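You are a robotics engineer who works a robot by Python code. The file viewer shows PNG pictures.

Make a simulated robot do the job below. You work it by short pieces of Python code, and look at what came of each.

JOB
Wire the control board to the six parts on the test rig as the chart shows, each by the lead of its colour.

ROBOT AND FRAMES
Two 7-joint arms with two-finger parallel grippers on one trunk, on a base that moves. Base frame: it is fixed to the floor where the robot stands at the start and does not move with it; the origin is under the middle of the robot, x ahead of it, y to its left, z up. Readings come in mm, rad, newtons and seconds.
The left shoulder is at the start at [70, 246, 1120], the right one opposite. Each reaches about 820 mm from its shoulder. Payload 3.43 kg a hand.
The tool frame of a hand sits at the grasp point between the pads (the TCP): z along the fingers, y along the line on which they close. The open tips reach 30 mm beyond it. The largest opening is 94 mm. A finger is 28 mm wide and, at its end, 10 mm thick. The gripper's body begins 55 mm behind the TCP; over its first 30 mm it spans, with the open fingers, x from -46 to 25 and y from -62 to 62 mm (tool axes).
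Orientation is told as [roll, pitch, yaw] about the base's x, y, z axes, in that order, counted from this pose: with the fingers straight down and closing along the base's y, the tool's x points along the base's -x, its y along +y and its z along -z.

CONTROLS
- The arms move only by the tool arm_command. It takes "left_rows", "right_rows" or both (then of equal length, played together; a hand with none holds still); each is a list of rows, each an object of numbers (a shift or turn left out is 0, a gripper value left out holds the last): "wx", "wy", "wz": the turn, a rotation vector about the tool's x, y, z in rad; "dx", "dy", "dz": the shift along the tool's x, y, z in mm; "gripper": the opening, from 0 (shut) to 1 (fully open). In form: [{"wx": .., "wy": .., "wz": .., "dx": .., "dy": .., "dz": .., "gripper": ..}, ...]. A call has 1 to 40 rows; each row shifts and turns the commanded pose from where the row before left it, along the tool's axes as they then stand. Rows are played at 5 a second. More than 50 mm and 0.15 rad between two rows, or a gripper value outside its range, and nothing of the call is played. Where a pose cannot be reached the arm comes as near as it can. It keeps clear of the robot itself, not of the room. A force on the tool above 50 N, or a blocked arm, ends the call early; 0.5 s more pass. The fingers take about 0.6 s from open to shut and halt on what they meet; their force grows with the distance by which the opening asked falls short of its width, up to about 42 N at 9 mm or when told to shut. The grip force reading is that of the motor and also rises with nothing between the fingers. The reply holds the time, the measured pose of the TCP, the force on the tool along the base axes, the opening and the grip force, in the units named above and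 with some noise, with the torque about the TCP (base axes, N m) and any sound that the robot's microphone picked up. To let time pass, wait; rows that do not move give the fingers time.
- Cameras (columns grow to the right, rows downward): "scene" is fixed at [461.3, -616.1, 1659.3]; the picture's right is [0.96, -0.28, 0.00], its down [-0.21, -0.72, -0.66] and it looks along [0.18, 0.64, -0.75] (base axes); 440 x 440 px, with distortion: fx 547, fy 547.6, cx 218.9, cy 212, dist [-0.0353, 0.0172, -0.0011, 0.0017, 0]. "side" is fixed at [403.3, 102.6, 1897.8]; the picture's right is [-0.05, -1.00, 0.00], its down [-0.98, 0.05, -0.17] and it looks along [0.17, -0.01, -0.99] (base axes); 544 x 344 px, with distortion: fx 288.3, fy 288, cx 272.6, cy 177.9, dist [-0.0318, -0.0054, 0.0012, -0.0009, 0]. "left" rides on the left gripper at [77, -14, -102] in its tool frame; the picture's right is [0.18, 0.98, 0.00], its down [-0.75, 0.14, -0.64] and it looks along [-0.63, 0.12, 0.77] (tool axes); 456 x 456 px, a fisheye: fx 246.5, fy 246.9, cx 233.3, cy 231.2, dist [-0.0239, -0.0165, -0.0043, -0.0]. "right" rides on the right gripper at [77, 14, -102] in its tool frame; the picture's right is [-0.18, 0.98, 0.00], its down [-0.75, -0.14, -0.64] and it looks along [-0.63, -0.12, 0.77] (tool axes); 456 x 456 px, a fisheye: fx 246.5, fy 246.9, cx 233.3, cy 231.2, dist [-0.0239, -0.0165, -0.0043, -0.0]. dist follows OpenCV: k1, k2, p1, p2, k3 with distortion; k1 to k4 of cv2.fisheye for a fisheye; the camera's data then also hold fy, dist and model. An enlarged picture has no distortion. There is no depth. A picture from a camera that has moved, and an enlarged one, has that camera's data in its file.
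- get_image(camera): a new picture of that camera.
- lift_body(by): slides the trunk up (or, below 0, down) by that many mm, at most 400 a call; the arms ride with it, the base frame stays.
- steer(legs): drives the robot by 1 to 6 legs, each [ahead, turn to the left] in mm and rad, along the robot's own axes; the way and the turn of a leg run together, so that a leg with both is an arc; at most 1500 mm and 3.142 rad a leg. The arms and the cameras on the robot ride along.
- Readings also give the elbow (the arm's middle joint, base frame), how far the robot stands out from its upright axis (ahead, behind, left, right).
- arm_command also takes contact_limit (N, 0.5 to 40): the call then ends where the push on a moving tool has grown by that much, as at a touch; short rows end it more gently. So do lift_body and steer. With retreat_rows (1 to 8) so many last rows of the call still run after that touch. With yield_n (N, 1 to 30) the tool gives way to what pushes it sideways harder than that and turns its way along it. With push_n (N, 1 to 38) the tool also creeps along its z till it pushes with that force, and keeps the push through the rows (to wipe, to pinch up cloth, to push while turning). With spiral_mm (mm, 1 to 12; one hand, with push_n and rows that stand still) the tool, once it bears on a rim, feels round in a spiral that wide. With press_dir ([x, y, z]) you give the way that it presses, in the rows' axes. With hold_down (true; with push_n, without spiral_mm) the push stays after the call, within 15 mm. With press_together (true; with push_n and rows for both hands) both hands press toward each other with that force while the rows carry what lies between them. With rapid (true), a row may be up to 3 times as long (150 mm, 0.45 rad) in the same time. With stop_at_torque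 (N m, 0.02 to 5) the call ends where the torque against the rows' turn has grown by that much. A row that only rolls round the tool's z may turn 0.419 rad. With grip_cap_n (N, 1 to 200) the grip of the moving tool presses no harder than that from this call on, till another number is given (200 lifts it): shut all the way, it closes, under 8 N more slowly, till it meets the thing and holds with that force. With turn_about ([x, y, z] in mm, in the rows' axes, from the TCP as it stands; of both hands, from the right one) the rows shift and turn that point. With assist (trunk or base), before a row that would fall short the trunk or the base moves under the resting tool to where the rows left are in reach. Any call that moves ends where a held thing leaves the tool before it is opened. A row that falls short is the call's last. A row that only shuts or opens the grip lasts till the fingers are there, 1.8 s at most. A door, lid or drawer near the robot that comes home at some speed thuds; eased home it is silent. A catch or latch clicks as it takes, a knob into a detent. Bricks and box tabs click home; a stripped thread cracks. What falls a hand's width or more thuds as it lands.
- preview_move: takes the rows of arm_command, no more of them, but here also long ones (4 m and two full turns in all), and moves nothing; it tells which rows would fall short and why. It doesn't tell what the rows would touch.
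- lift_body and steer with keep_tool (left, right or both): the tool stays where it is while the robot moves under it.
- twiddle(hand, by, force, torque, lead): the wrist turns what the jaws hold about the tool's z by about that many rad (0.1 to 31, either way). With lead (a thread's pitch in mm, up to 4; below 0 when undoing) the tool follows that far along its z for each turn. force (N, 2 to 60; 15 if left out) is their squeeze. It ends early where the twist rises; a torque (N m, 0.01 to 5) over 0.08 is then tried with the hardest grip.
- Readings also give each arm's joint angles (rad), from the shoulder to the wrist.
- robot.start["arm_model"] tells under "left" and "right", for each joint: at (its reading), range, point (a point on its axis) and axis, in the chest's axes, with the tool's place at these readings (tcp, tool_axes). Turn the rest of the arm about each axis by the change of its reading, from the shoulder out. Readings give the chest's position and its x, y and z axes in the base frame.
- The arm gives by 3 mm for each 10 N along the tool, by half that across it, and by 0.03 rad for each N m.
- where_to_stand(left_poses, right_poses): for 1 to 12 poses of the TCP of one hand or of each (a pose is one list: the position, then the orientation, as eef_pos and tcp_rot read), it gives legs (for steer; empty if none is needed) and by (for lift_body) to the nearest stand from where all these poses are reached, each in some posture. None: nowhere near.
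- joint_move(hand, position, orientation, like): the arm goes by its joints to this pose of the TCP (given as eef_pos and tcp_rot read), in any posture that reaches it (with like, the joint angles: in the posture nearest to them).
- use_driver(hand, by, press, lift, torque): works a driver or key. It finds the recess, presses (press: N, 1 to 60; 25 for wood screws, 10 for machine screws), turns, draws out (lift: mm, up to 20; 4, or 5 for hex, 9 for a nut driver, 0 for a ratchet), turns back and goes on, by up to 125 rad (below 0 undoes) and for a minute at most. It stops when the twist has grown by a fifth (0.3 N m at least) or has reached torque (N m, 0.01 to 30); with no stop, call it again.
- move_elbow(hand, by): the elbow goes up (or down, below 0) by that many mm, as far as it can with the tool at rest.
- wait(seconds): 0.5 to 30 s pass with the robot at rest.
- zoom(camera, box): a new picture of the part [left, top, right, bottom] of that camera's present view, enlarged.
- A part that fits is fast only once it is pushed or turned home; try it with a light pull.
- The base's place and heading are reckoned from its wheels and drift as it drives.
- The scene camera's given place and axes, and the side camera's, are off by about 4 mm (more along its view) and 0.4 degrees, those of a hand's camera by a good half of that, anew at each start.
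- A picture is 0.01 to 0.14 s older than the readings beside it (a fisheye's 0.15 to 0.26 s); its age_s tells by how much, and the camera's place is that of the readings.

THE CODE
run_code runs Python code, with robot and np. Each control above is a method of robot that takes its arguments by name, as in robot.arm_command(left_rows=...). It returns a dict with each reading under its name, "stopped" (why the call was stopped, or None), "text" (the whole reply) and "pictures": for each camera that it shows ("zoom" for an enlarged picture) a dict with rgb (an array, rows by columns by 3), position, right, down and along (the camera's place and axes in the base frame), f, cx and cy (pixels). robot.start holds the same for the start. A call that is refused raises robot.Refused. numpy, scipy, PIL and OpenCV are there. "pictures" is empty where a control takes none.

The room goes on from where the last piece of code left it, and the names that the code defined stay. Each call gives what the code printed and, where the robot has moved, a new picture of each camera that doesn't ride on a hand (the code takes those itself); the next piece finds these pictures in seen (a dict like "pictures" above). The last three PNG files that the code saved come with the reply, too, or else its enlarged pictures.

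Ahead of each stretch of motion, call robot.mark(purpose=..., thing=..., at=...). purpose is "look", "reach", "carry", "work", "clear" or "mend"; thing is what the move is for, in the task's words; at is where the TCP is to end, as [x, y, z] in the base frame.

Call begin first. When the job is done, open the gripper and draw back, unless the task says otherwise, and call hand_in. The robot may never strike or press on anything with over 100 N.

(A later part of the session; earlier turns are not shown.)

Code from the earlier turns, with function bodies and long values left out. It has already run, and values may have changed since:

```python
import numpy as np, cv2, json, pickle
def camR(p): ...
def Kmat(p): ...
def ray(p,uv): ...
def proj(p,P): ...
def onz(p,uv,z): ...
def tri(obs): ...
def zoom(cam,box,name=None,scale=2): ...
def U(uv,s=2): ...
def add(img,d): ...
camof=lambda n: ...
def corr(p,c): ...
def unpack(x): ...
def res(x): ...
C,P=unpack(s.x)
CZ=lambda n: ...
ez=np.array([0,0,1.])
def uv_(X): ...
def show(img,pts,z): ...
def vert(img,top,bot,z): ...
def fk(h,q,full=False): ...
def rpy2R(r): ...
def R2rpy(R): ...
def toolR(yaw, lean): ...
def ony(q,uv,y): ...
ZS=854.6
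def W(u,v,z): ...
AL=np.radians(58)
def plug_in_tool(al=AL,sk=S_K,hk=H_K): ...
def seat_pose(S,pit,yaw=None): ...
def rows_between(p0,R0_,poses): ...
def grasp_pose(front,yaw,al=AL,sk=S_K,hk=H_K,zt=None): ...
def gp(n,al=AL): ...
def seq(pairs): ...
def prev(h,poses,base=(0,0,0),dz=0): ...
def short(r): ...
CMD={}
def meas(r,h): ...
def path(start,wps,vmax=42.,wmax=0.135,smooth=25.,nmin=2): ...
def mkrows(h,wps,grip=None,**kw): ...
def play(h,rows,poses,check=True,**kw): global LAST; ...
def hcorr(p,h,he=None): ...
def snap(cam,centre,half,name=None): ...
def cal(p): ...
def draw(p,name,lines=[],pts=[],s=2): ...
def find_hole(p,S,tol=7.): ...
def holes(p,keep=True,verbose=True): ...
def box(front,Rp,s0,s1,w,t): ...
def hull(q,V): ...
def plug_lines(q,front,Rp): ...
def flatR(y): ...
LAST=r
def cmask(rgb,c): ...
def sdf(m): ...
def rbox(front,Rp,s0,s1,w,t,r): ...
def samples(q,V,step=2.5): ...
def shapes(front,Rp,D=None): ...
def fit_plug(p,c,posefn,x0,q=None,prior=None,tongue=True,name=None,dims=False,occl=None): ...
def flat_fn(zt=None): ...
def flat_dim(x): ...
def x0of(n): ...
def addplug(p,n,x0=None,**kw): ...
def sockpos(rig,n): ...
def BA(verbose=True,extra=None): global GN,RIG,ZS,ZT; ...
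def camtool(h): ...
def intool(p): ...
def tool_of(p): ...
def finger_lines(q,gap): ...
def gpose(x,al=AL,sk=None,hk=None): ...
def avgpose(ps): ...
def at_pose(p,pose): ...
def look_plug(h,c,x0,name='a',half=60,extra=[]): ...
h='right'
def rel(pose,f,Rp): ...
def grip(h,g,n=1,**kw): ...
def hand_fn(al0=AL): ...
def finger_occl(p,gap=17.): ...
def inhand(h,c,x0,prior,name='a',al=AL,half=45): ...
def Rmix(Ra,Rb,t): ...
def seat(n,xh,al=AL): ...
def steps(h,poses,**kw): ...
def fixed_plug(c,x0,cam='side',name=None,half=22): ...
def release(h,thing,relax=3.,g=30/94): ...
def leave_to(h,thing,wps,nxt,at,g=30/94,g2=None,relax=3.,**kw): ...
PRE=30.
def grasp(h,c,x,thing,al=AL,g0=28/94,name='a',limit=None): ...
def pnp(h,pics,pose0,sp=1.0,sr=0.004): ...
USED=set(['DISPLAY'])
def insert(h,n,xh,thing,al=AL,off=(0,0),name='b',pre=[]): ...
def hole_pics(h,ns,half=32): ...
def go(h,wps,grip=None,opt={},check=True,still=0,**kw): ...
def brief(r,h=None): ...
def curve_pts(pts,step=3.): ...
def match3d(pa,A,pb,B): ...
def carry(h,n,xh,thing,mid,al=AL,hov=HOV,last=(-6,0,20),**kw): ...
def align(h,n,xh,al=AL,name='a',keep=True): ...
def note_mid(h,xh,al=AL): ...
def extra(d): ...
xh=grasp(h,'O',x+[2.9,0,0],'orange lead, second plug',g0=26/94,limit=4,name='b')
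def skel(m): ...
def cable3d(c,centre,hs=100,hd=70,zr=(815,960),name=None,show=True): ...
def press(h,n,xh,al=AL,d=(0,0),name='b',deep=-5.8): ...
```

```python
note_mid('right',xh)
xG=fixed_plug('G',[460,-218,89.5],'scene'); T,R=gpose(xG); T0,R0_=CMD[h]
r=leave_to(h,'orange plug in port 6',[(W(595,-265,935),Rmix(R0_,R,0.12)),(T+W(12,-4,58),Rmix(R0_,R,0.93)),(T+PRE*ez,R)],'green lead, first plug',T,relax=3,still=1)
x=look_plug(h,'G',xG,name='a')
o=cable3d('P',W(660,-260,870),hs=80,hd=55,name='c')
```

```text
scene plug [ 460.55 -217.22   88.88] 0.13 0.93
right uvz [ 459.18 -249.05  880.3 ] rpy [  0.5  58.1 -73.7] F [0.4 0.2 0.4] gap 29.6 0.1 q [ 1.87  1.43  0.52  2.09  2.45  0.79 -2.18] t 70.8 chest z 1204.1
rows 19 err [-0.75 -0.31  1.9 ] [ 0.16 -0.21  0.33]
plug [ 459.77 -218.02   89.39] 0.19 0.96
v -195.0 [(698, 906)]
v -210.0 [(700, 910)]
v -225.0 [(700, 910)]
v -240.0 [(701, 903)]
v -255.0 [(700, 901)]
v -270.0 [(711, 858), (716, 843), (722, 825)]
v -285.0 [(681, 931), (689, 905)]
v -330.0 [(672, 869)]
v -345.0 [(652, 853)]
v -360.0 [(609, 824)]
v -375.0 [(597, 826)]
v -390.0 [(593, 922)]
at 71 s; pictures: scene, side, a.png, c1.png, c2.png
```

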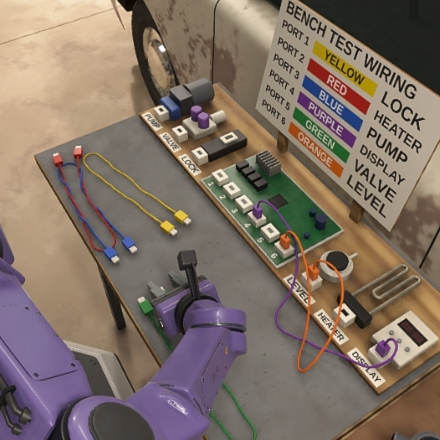

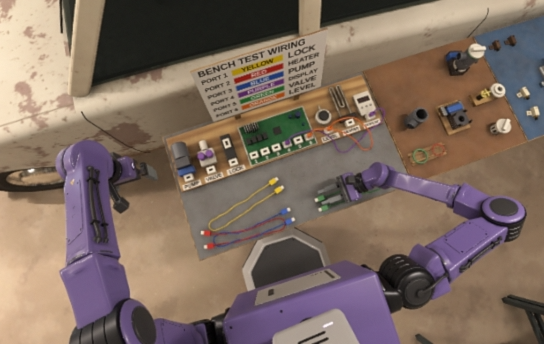

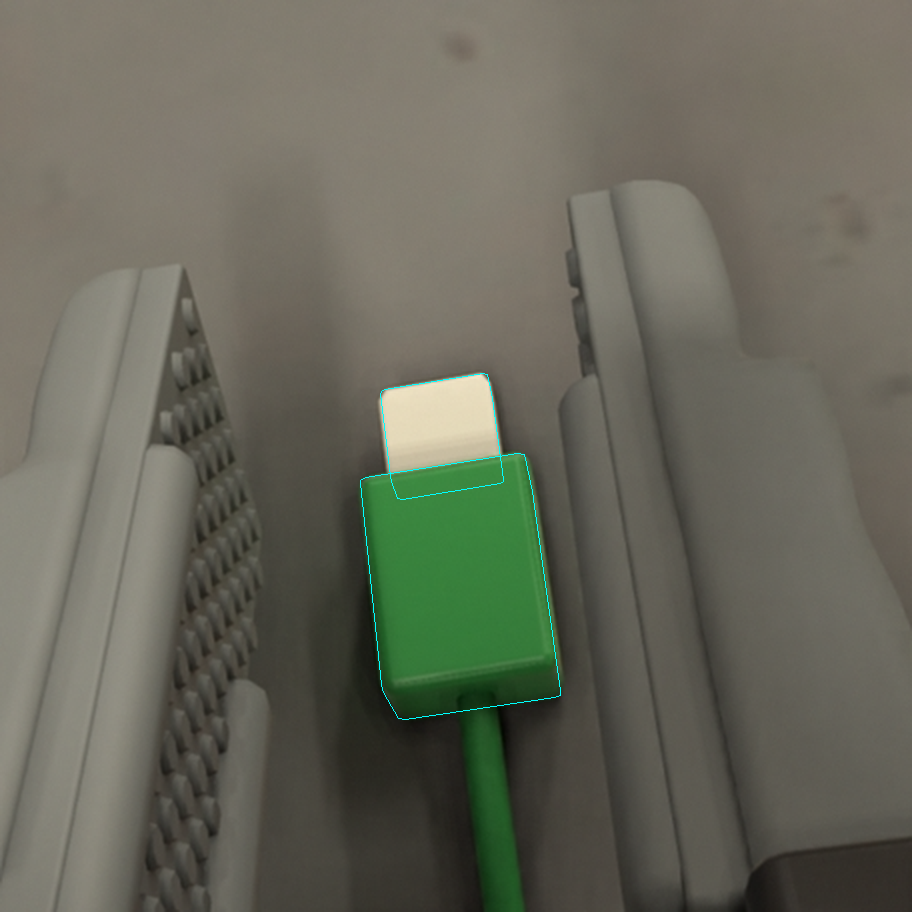

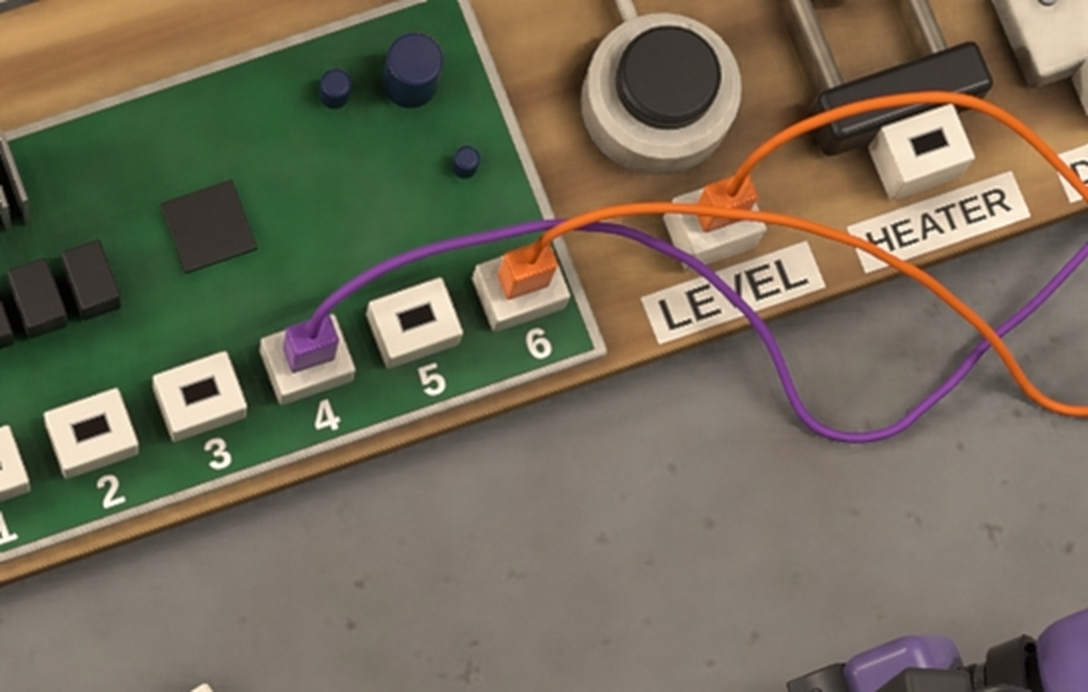

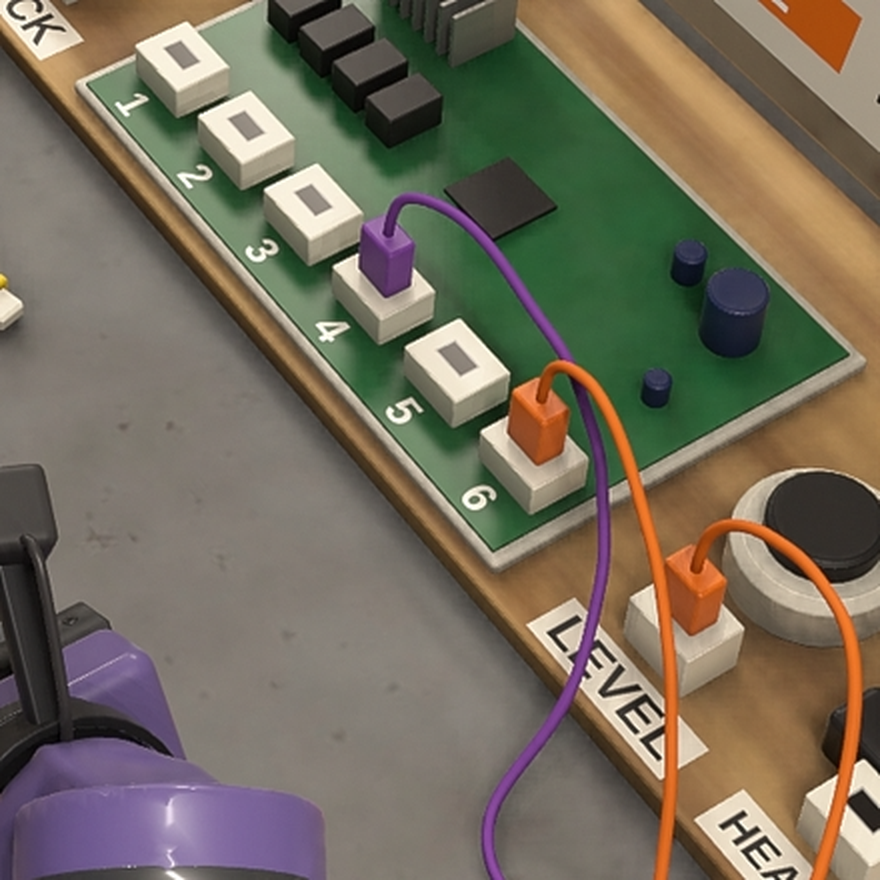

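```python
xh=grasp(h,'G',x,'green lead, first plug',name='b')
assert LAST[h+'_finger_gap']>14 and abs(xh[0])<3
r=carry(h,'p5',xh,'green lead, plug for port 5',lambda T0,Ts:[(T0+W(12,0,52),0.15),(Ts+W(-95,0,28),0.92)],last=(-50,0,0),hov=18)
align(h,'p5',xh)
draw(robot.get_image(camera=h)['pictures'][h],'c')
```

```text
right uvz [ 458.84 -249.16  848.1 ] rpy [ -0.1  57.8 -74.1] F [-0.3  0.1  0.1] gap 16.5 40.9 q [ 1.72  1.33  0.57  2.01  2.6   0.74 -2.32] t 72.7 chest z 1204.1
z [847.4 848.1 848.4] dn 0.44
lean err -0.17
in hand [ 0.21  0.15  0.54 -0.17  0.49  0.01] 0.08 0.97
right uvz [ 670.7  -223.08  902.9 ] rpy [  1.  -32.1  15.8] F [-0.2 -0.8 -1. ] gap 16.5 42.1 q [ 2.14  0.38  0.43  1.95  0.73  0.62 -1.37] t 77.0 chest z 1205.2
rows 21 err [-0.73  0.18 -0.88] [ 0.31  0.12 -0.18]
cam [ 672.35 -223.49  903.44] read [ 670.7  -223.08  902.9 ] cmd [ 671.43 -223.27  903.78]
pnp ['p1', 'p2', 'p3', 'p5'] shift [ 0.73  1.23 -1.15] [-0.45 -0.3   0.52] rms 0.27
tip - socket [0.81 1.38 5.23] axis [  -0.03    0.45 -100.  ]
at 77 s; pictures: scene, side, b.png, a.png, c.png
```

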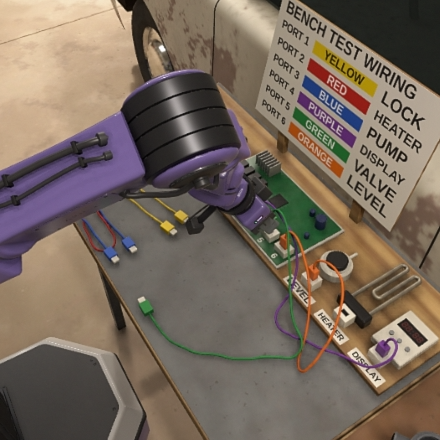

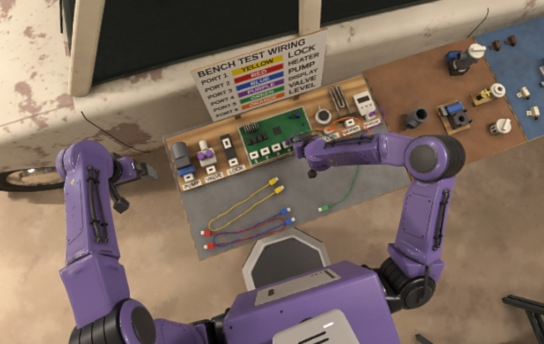

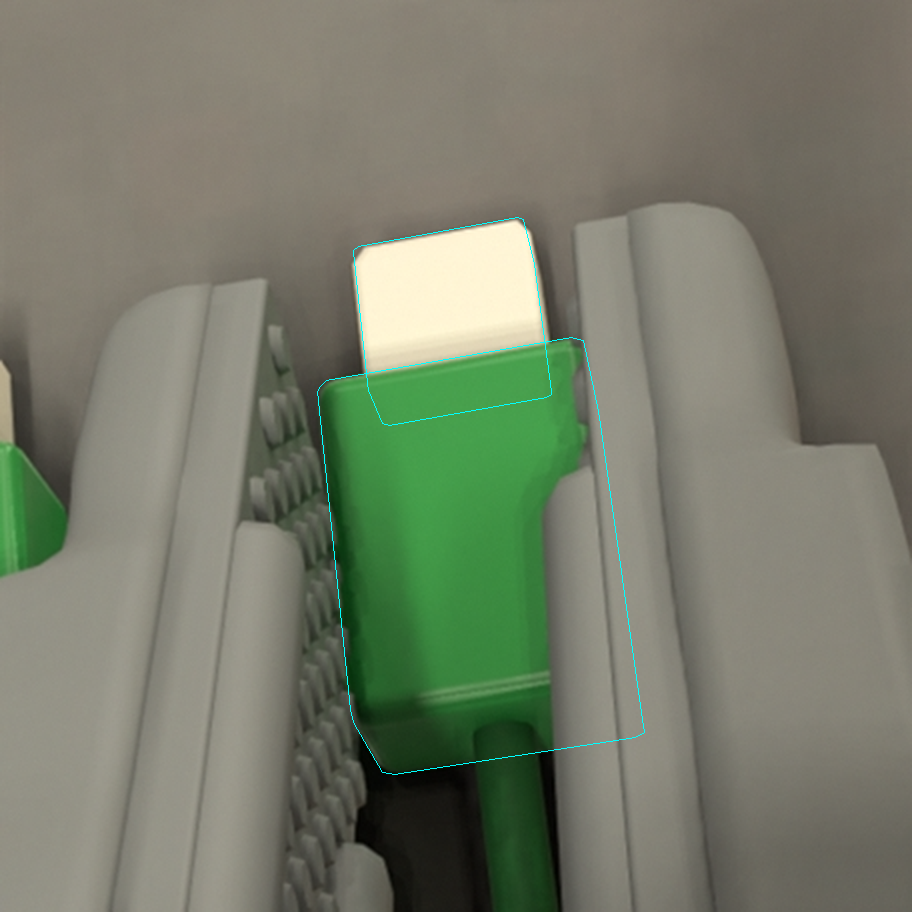

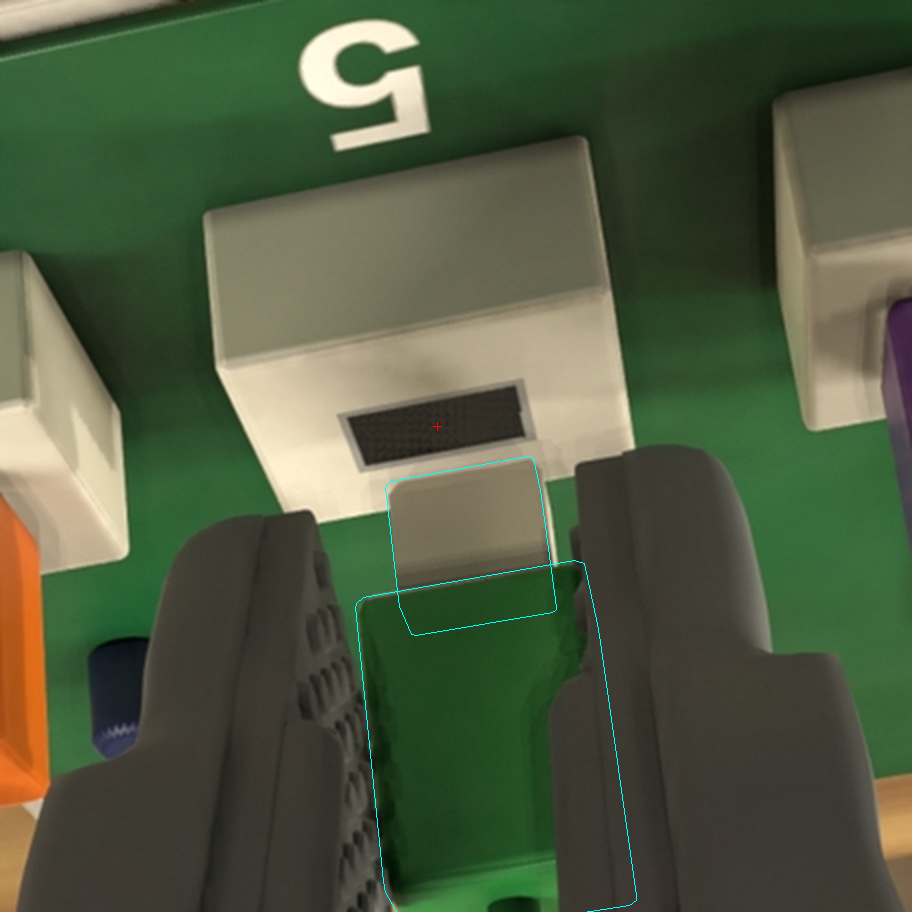

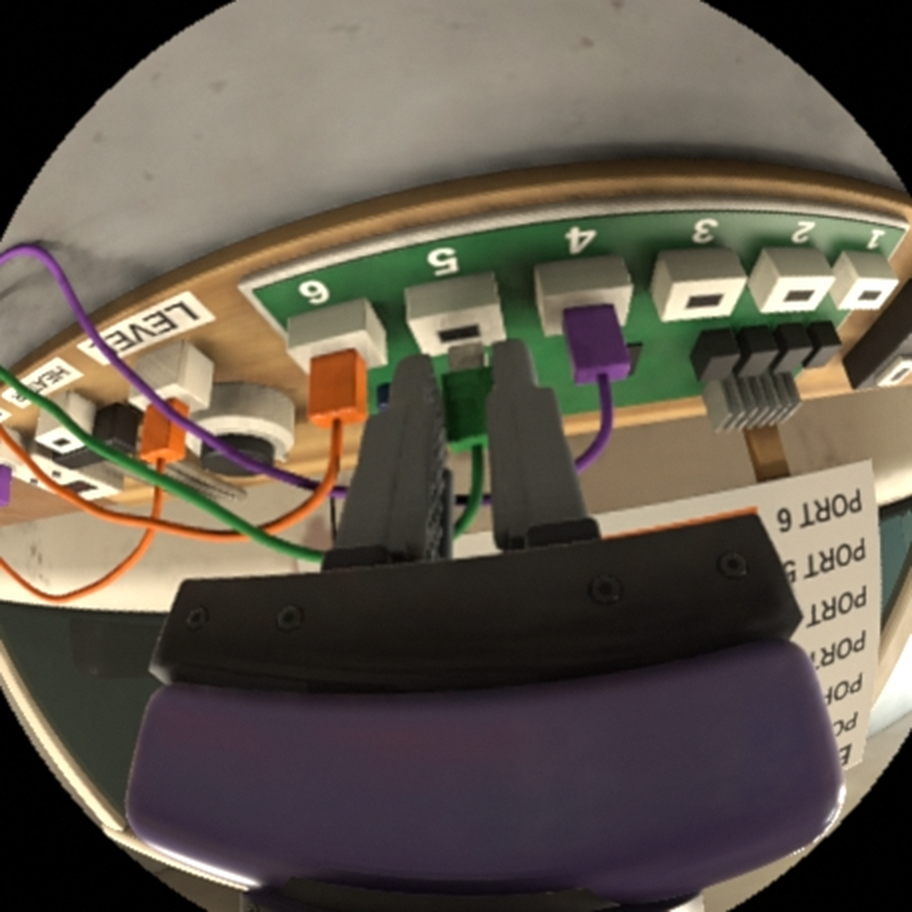

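```python
def insert(h,n,xh,thing,al=AL,off=None,name='b',pre=[]):
    off=off or ((0,-0.3) if h=='right' else (0,0.3))
    Ts,Rs=seat(n,xh,al); Ts=Ts+W(off[0],off[1],0)
    robot.mark(purpose='work',thing=thing,at=[float(a) for a in Ts])
    H=(CMD[h][0]-Ts)[2]; ds=list(pre)+[d for d in(17,14.5,12.5,10.5,8,5) if d<H-.8]
    r=steps(h,[(Ts+d*ez,Rs) for d in ds],contact_limit=6)
    dz=(meas(r,h)[0]-Ts)[2]; print('entered: above seat',round(dz,1))
    if r['stopped']: CMD[h]=(Ts+dz*ez,Rs)
    if dz<9.3: return press(h,n,xh,al,name=name)
    p=snap(h,P[n]+8*ez,40); draw(p,name); return False
insert(h,'p5',xh,'green plug into port 5')
xG=fixed_plug('G',[424,-218,90],'scene',name='a')
```

```text
right uvz [ 669.63 -223.18  893.9 ] rpy [  0.4 -32.3  16.2] F [0.4 0.1 3.5] gap 16.5 42.3 q [ 2.12  0.38  0.43  1.95  0.69  0.63 -1.35] t 78.6 chest z 1205.2
entered: above seat 8.1
right uvz [ 669.11 -222.82  886.9 ] rpy [  0.4 -32.7  16.2] F [-0.5 -0.9  9.4] gap 16.5 41.9 q [ 2.09  0.38  0.44  1.94  0.65  0.65 -1.33] t 79.8 chest z 1204.3
['heard: snap']
pressed: above seat [-2.32  0.45  1.12] snap True
right uvz [ 669.59 -222.96  887.3 ] rpy [  0.5 -31.9  16.3] F [ 1.5  2.1 -5.9] gap 16.5 42.0 q [ 2.1   0.39  0.44  1.94  0.68  0.64 -1.36] t 80.4 chest z 1204.5
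pulled: above seat [-1.85  0.3   1.52]
scene plug [ 422.64 -217.25   87.79] 0.16 0.79
at 80 s; pictures: scene, side, b.png, a.png
```

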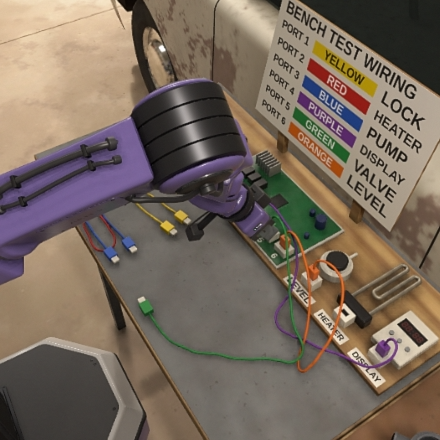

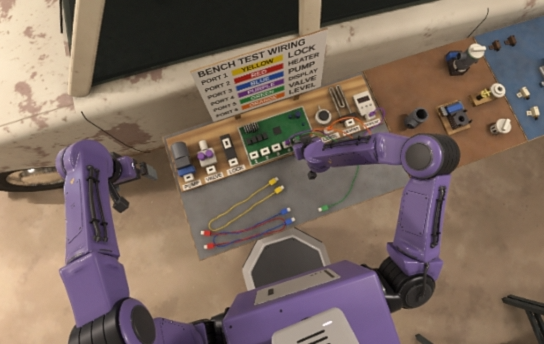

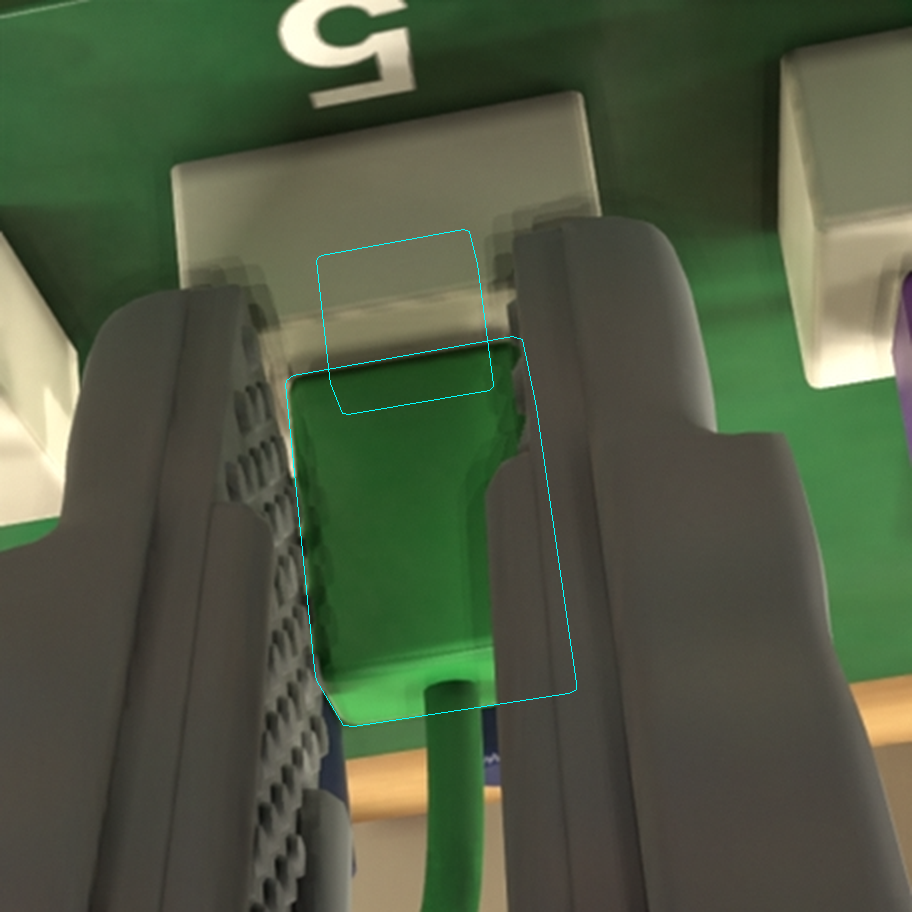

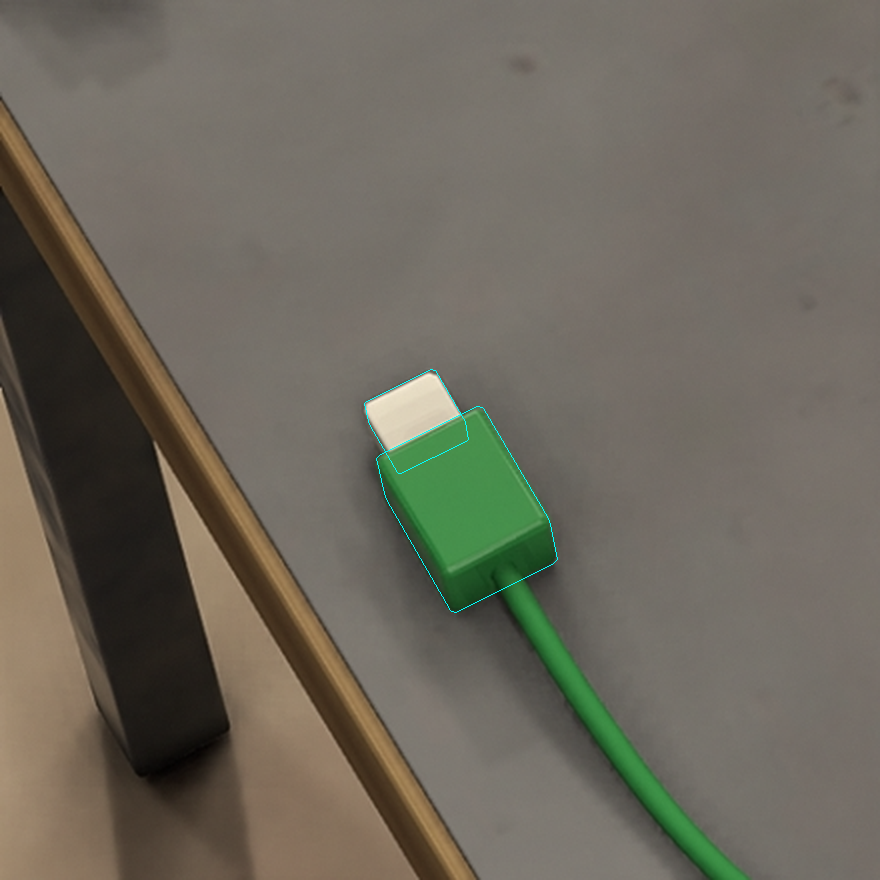

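```python
note_mid('right',xh)
T,R=gpose(xG); T0,R0_=CMD[h]
r=leave_to(h,'green plug in port 5',[(W(585,-220,935),Rmix(R0_,R,0.12)),(T+W(14,0,58),Rmix(R0_,R,0.93)),(T+PRE*ez,R)],'green lead, second plug',T,relax=3,still=1)
x=look_plug(h,'G',xG,name='a')
xh=grasp(h,'G',x,'green lead, second plug',name='b')
Ts,Rs=seat('VALVE',xh); T0,R0_=CMD[h]
mid=lambda T0,Ts:[(T0+W(15,0,55),0.1),(W(590,-190,945),0.55),(W(635,0,945),0.9)]
wps=[(p,Rmix(R0_,Rs,t)) for p,t in mid(T0,Ts)]+[(Ts+W(-10,-15,38),Rs),(Ts+18*ez,Rs),(Ts-6*ez,Rs)]
print(robot.preview_move(right_rows=mkrows(h,wps)[0])['text'])
```

```text
right uvz [ 419.29 -249.12  881.  ] rpy [ -0.1  57.8 -75.7] F [-0.3 -0.4  0. ] gap 29.5 0.0 q [ 2.32  1.92  0.17  2.21  1.78  1.06 -1.9 ] t 85.4 chest z 1205.0
rows 19 err [-2.13 -0.37  2.6 ] [-0.25 -0.   -0.03]
plug [ 422.11 -217.54   88.23] 0.2 0.96
right uvz [ 421.28 -249.09  847.7 ] rpy [  0.   58.2 -74.9] F [-0.8 -0.8  1.7] gap 16.3 41.8 q [ 2.5   1.95 -0.05  2.1   1.78  1.06 -1.97] t 87.2 chest z 1205.0
z [847.7 847.7 848.4] dn 0.47
lean err 0.17
in hand [ 0.47  0.18  0.37  0.17  0.74 -0.02] 0.09 0.97
right hand would fall short: row 18 (row 18: the arm would meet the robot's body; short by 11.0 mm and 0.017 rad; another posture of the arm reaches the last pose; with assist the robot looks for a place from which the rows are in reach)
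at 87 s; pictures: scene, side, a.png, b.png
```

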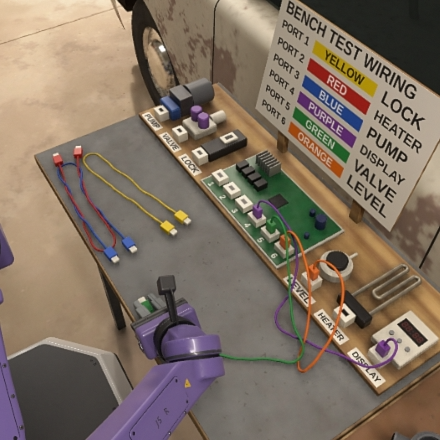

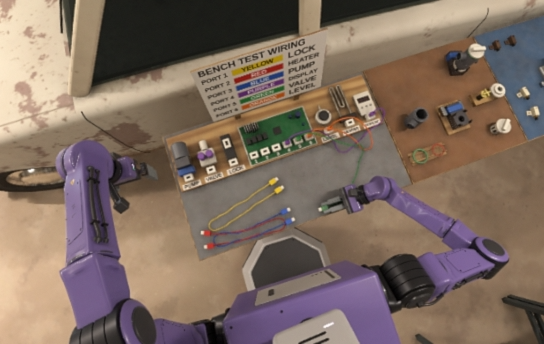

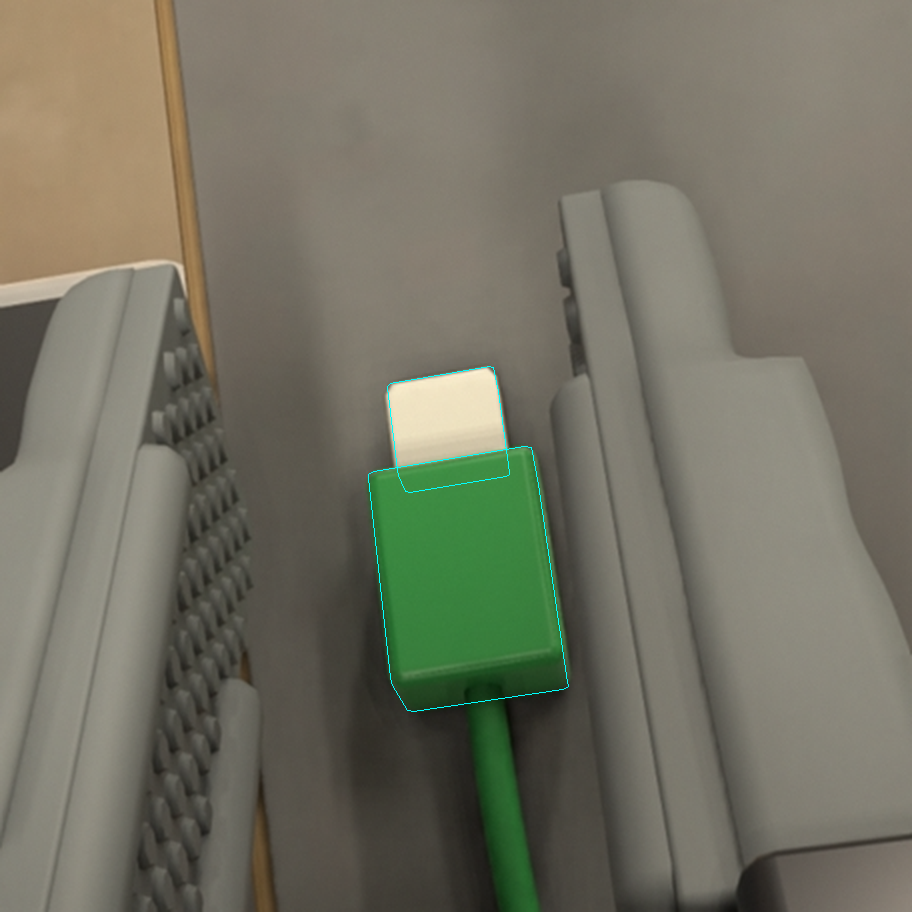

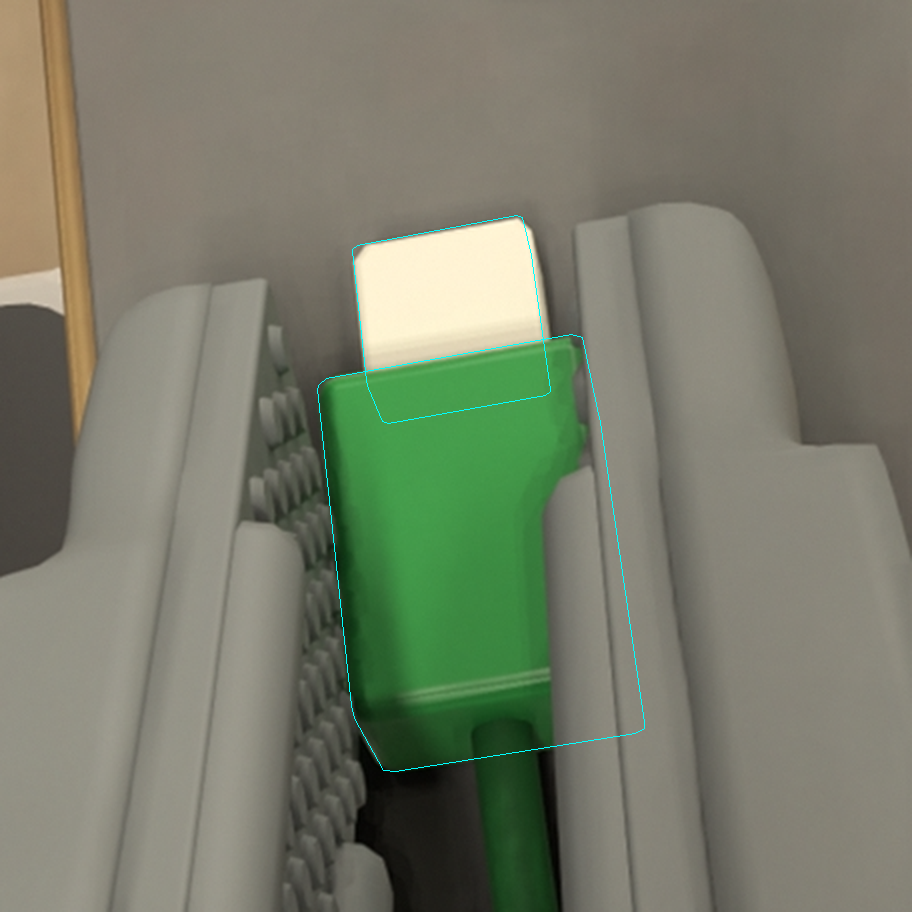

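```python
cands={'a':[(T0+W(15,0,55),0.1),(W(600,-190,945),0.45),(W(645,0,945),0.8)],
'b':[(T0+W(15,0,55),0.1),(W(620,-190,955),0.7),(W(645,0,950),1.0)],
'c':[(T0+W(25,0,60),0.15),(W(600,-170,940),0.5),(W(640,20,935),0.75)],
'd':[(T0+W(25,0,60),0.15),(W(620,-200,950),0.55),(W(655,0,950),0.9)]}
for k,m in cands.items():
    wps=[(p,Rmix(R0_,Rs,t)) for p,t in m]+[(Ts+W(-10,-15,38),Rs),(Ts+18*ez,Rs),(Ts-6*ez,Rs)]
    print(k,short(robot.preview_move(right_rows=mkrows(h,wps)[0])))
```

```text
a [16 |the arm would meet the|23.0,0.087]
b ok
c [17 |the arm would meet the|20.0,0.122]
d [18 |the arm would meet the|10.0,0.017]
at 87 s; pictures: scene, side
```

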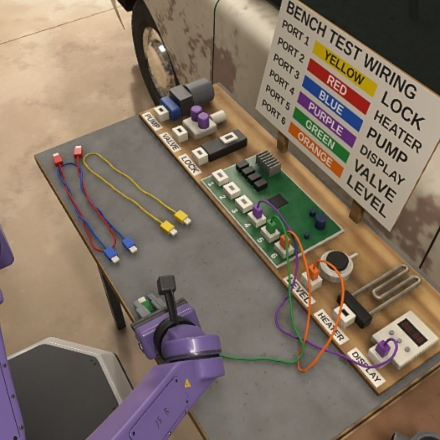

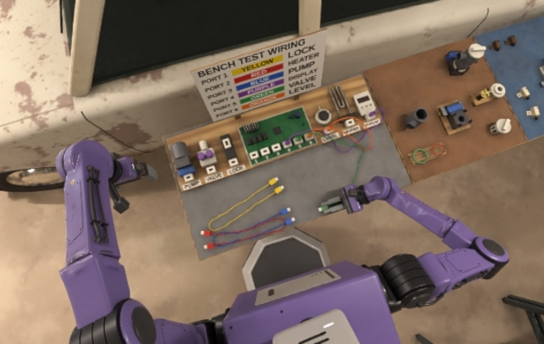

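```python
r=carry(h,'VALVE',xh,'green lead, plug for VALVE',lambda T0,Ts:cands['b'],last=(-10,-15,20),hov=18)
align(h,'VALVE',xh)
draw(robot.get_image(camera=h)['pictures'][h],'c')
```

```text
right uvz [673.44 123.47 905.4 ] rpy [  1.1 -32.   16. ] F [-0.2 -0.9 -1.4] gap 16.3 41.9 q [ 1.73 -0.38  0.94  1.13  1.09  1.13 -1.79] t 92.3 chest z 1201.7
rows 23 err [1.04 2.84 1.22] [ 0.24 -0.14  0.08]
cam [673.63 123.2  903.56] read [673.44 123.47 905.4 ] cmd [672.4  120.63 904.18]
pnp ['PUMP', 'VALVE', 'LOCK', 'p1'] shift [ 1.47  0.1  -0.33] [-2.67 -1.71  0.06] rms 0.24
tip - socket [2.72 2.87 7.03] axis [   0.28    0.03 -100.  ]
at 92 s; pictures: scene, side, a.png, c.png
```

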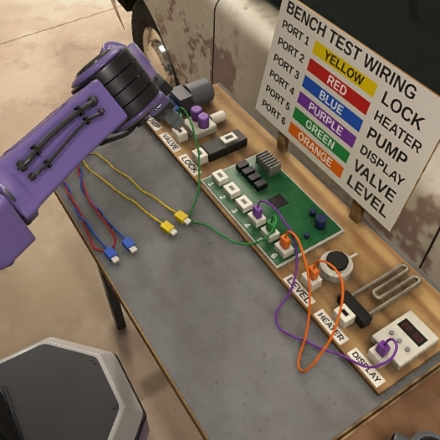

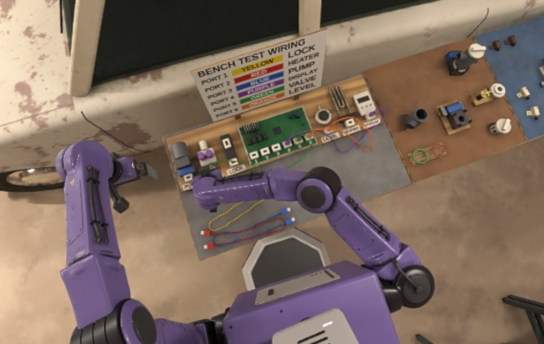

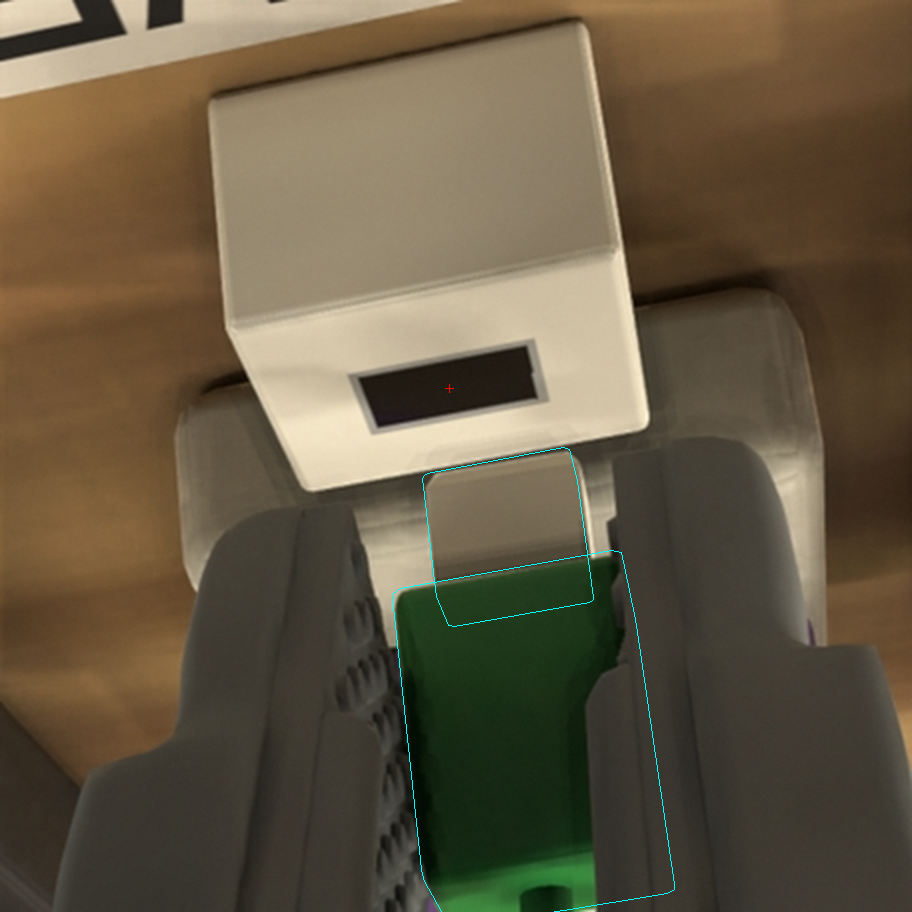

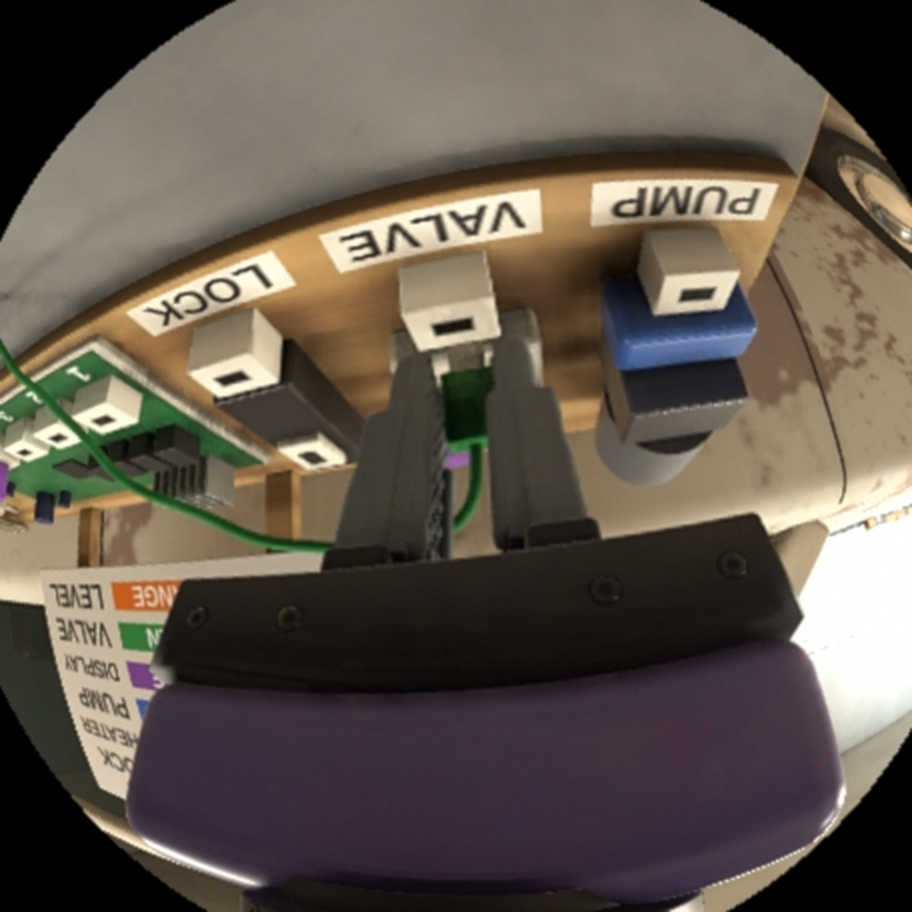

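```python
insert(h,'VALVE',xh,'green plug into VALVE socket')
```

```text
right uvz [668.8  119.12 897.3 ] rpy [  0.9 -32.   16.2] F [ 0.3 -1.5  0.7] gap 16.3 42.2 q [ 1.65 -0.33  1.    1.15  0.94  1.2  -1.8 ] t 94.2 chest z 1204.0
["stopped in row 6 (right hand): the force on the tool changed by as much as was asked; the commanded pose now lies on the row's line, as far along as the tool got"]
entered: above seat 11.1
at 94 s; pictures: scene, side, b.png
```

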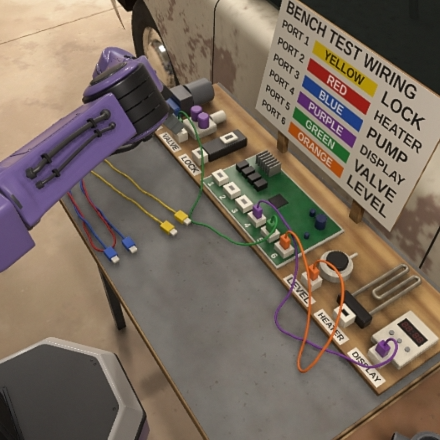

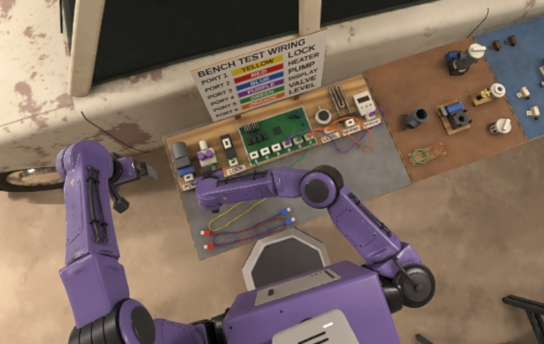

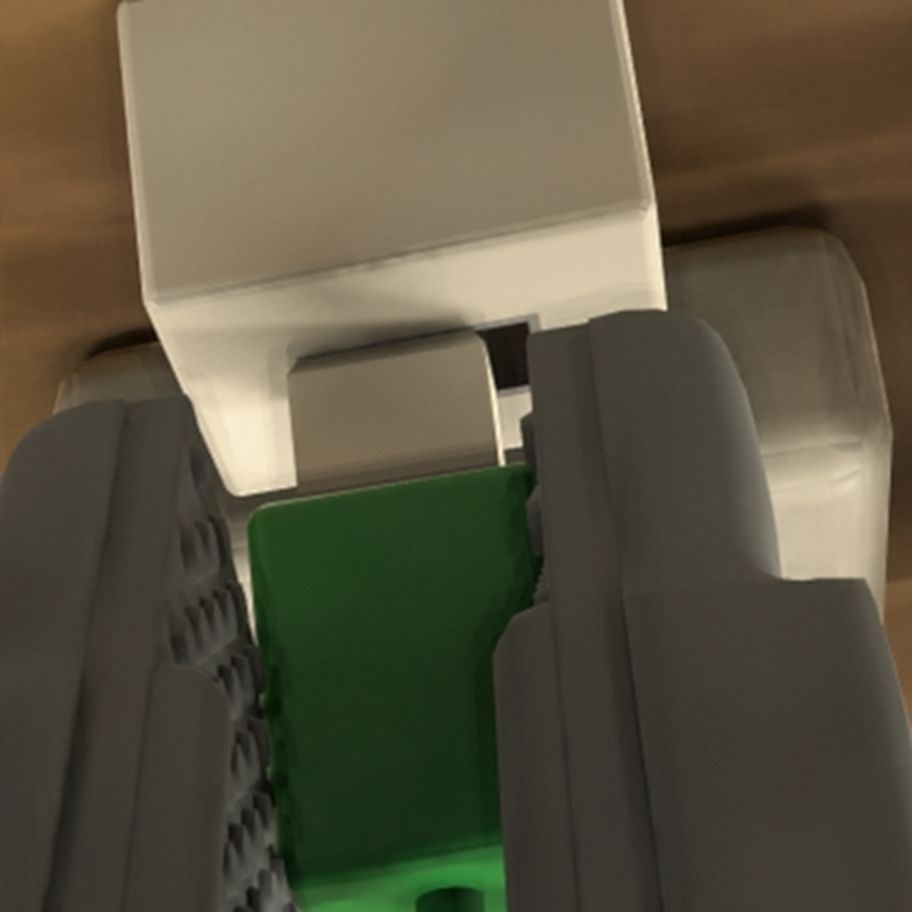

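```python
pics=hole_pics(h,['PUMP','LOCK','p1','p2']); p1=snap(h,P['VALVE']+8*ez,40)
pose=pnp(h,pics,avgpose([tool_of(p1),meas(LAST,h)])); f,Rp=hand_fn()(xh); q=at_pose(p1,pose)
print('tip - socket',uv_(pose[0]+pose[1]@(f+11*Rp[:,0])-P['VALVE']))
print('hole corner',uv_(onz(q,U((528,322)),ZS)-P['VALVE']),'tongue tip',uv_(onz(q,U([(300,360),(473,331)]),ZS)-P['VALVE']))
```

```text
pnp ['PUMP', 'LOCK', 'p1', 'p2'] shift [ 1.87 -0.08 -0.97] [-1.5  -1.11  0.3 ] rms 0.21
tip - socket [-1.03 -2.41 -0.68]
hole corner [-3.44  6.73  0.  ] tongue tip [[-3.87 -7.11  0.  ]
 [-3.56  3.41  0.  ]]
at 94 s; pictures: 500_zoom.png, 503_zoom.png, 505_zoom.png
```

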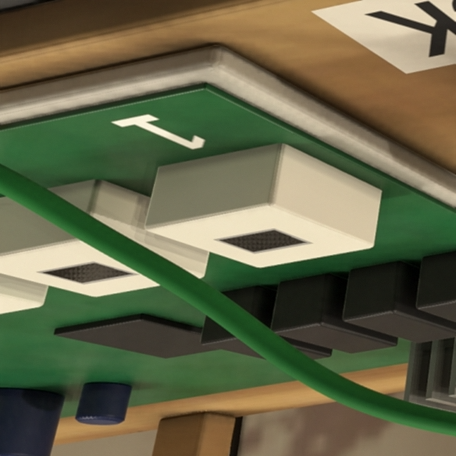

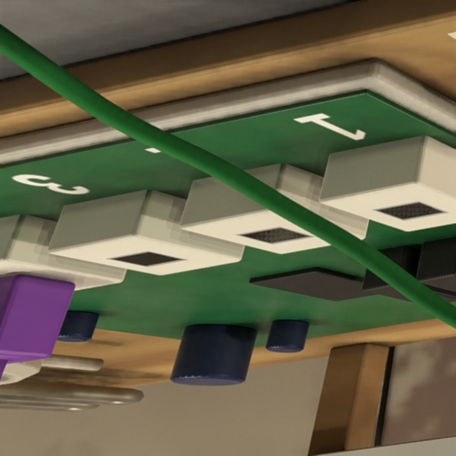

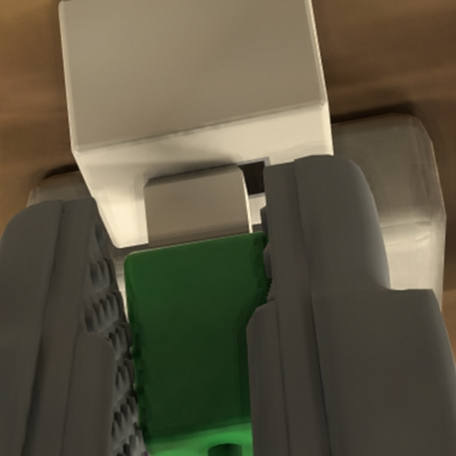

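```python
CMD[h]=pose
insert(h,'VALVE',xh,'green plug into VALVE socket',pre=[11.],off=(0,-0.45))
```

```text
right uvz [670.86 119.75 892.2 ] rpy [  1.  -31.7  15.6] F [1.3 2.2 5.2] gap 16.3 41.9 q [ 1.62 -0.34  1.02  1.12  0.92  1.21 -1.82] t 95.3 chest z 1204.2
entered: above seat 6.0
right uvz [670.64 120.76 885.9 ] rpy [  1.  -32.3  15.8] F [ 1.4  2.1 14.8] gap 16.3 42.0 q [ 1.6  -0.35  1.    1.1   0.91  1.2  -1.81] t 96.5 chest z 1203.8
['heard: snap']
pressed: above seat [-1.76  0.13 -0.28] snap True
right uvz [671.64 120.25 886.4 ] rpy [  0.6 -31.1  15.7] F [-0.9  0.1 -6.2] gap 16.3 42.5 q [ 1.61 -0.34  1.01  1.1   0.93  1.21 -1.83] t 97.3 chest z 1203.1
pulled: above seat [-0.76 -0.38  0.22]
at 97 s; pictures: scene, side, b.png
```

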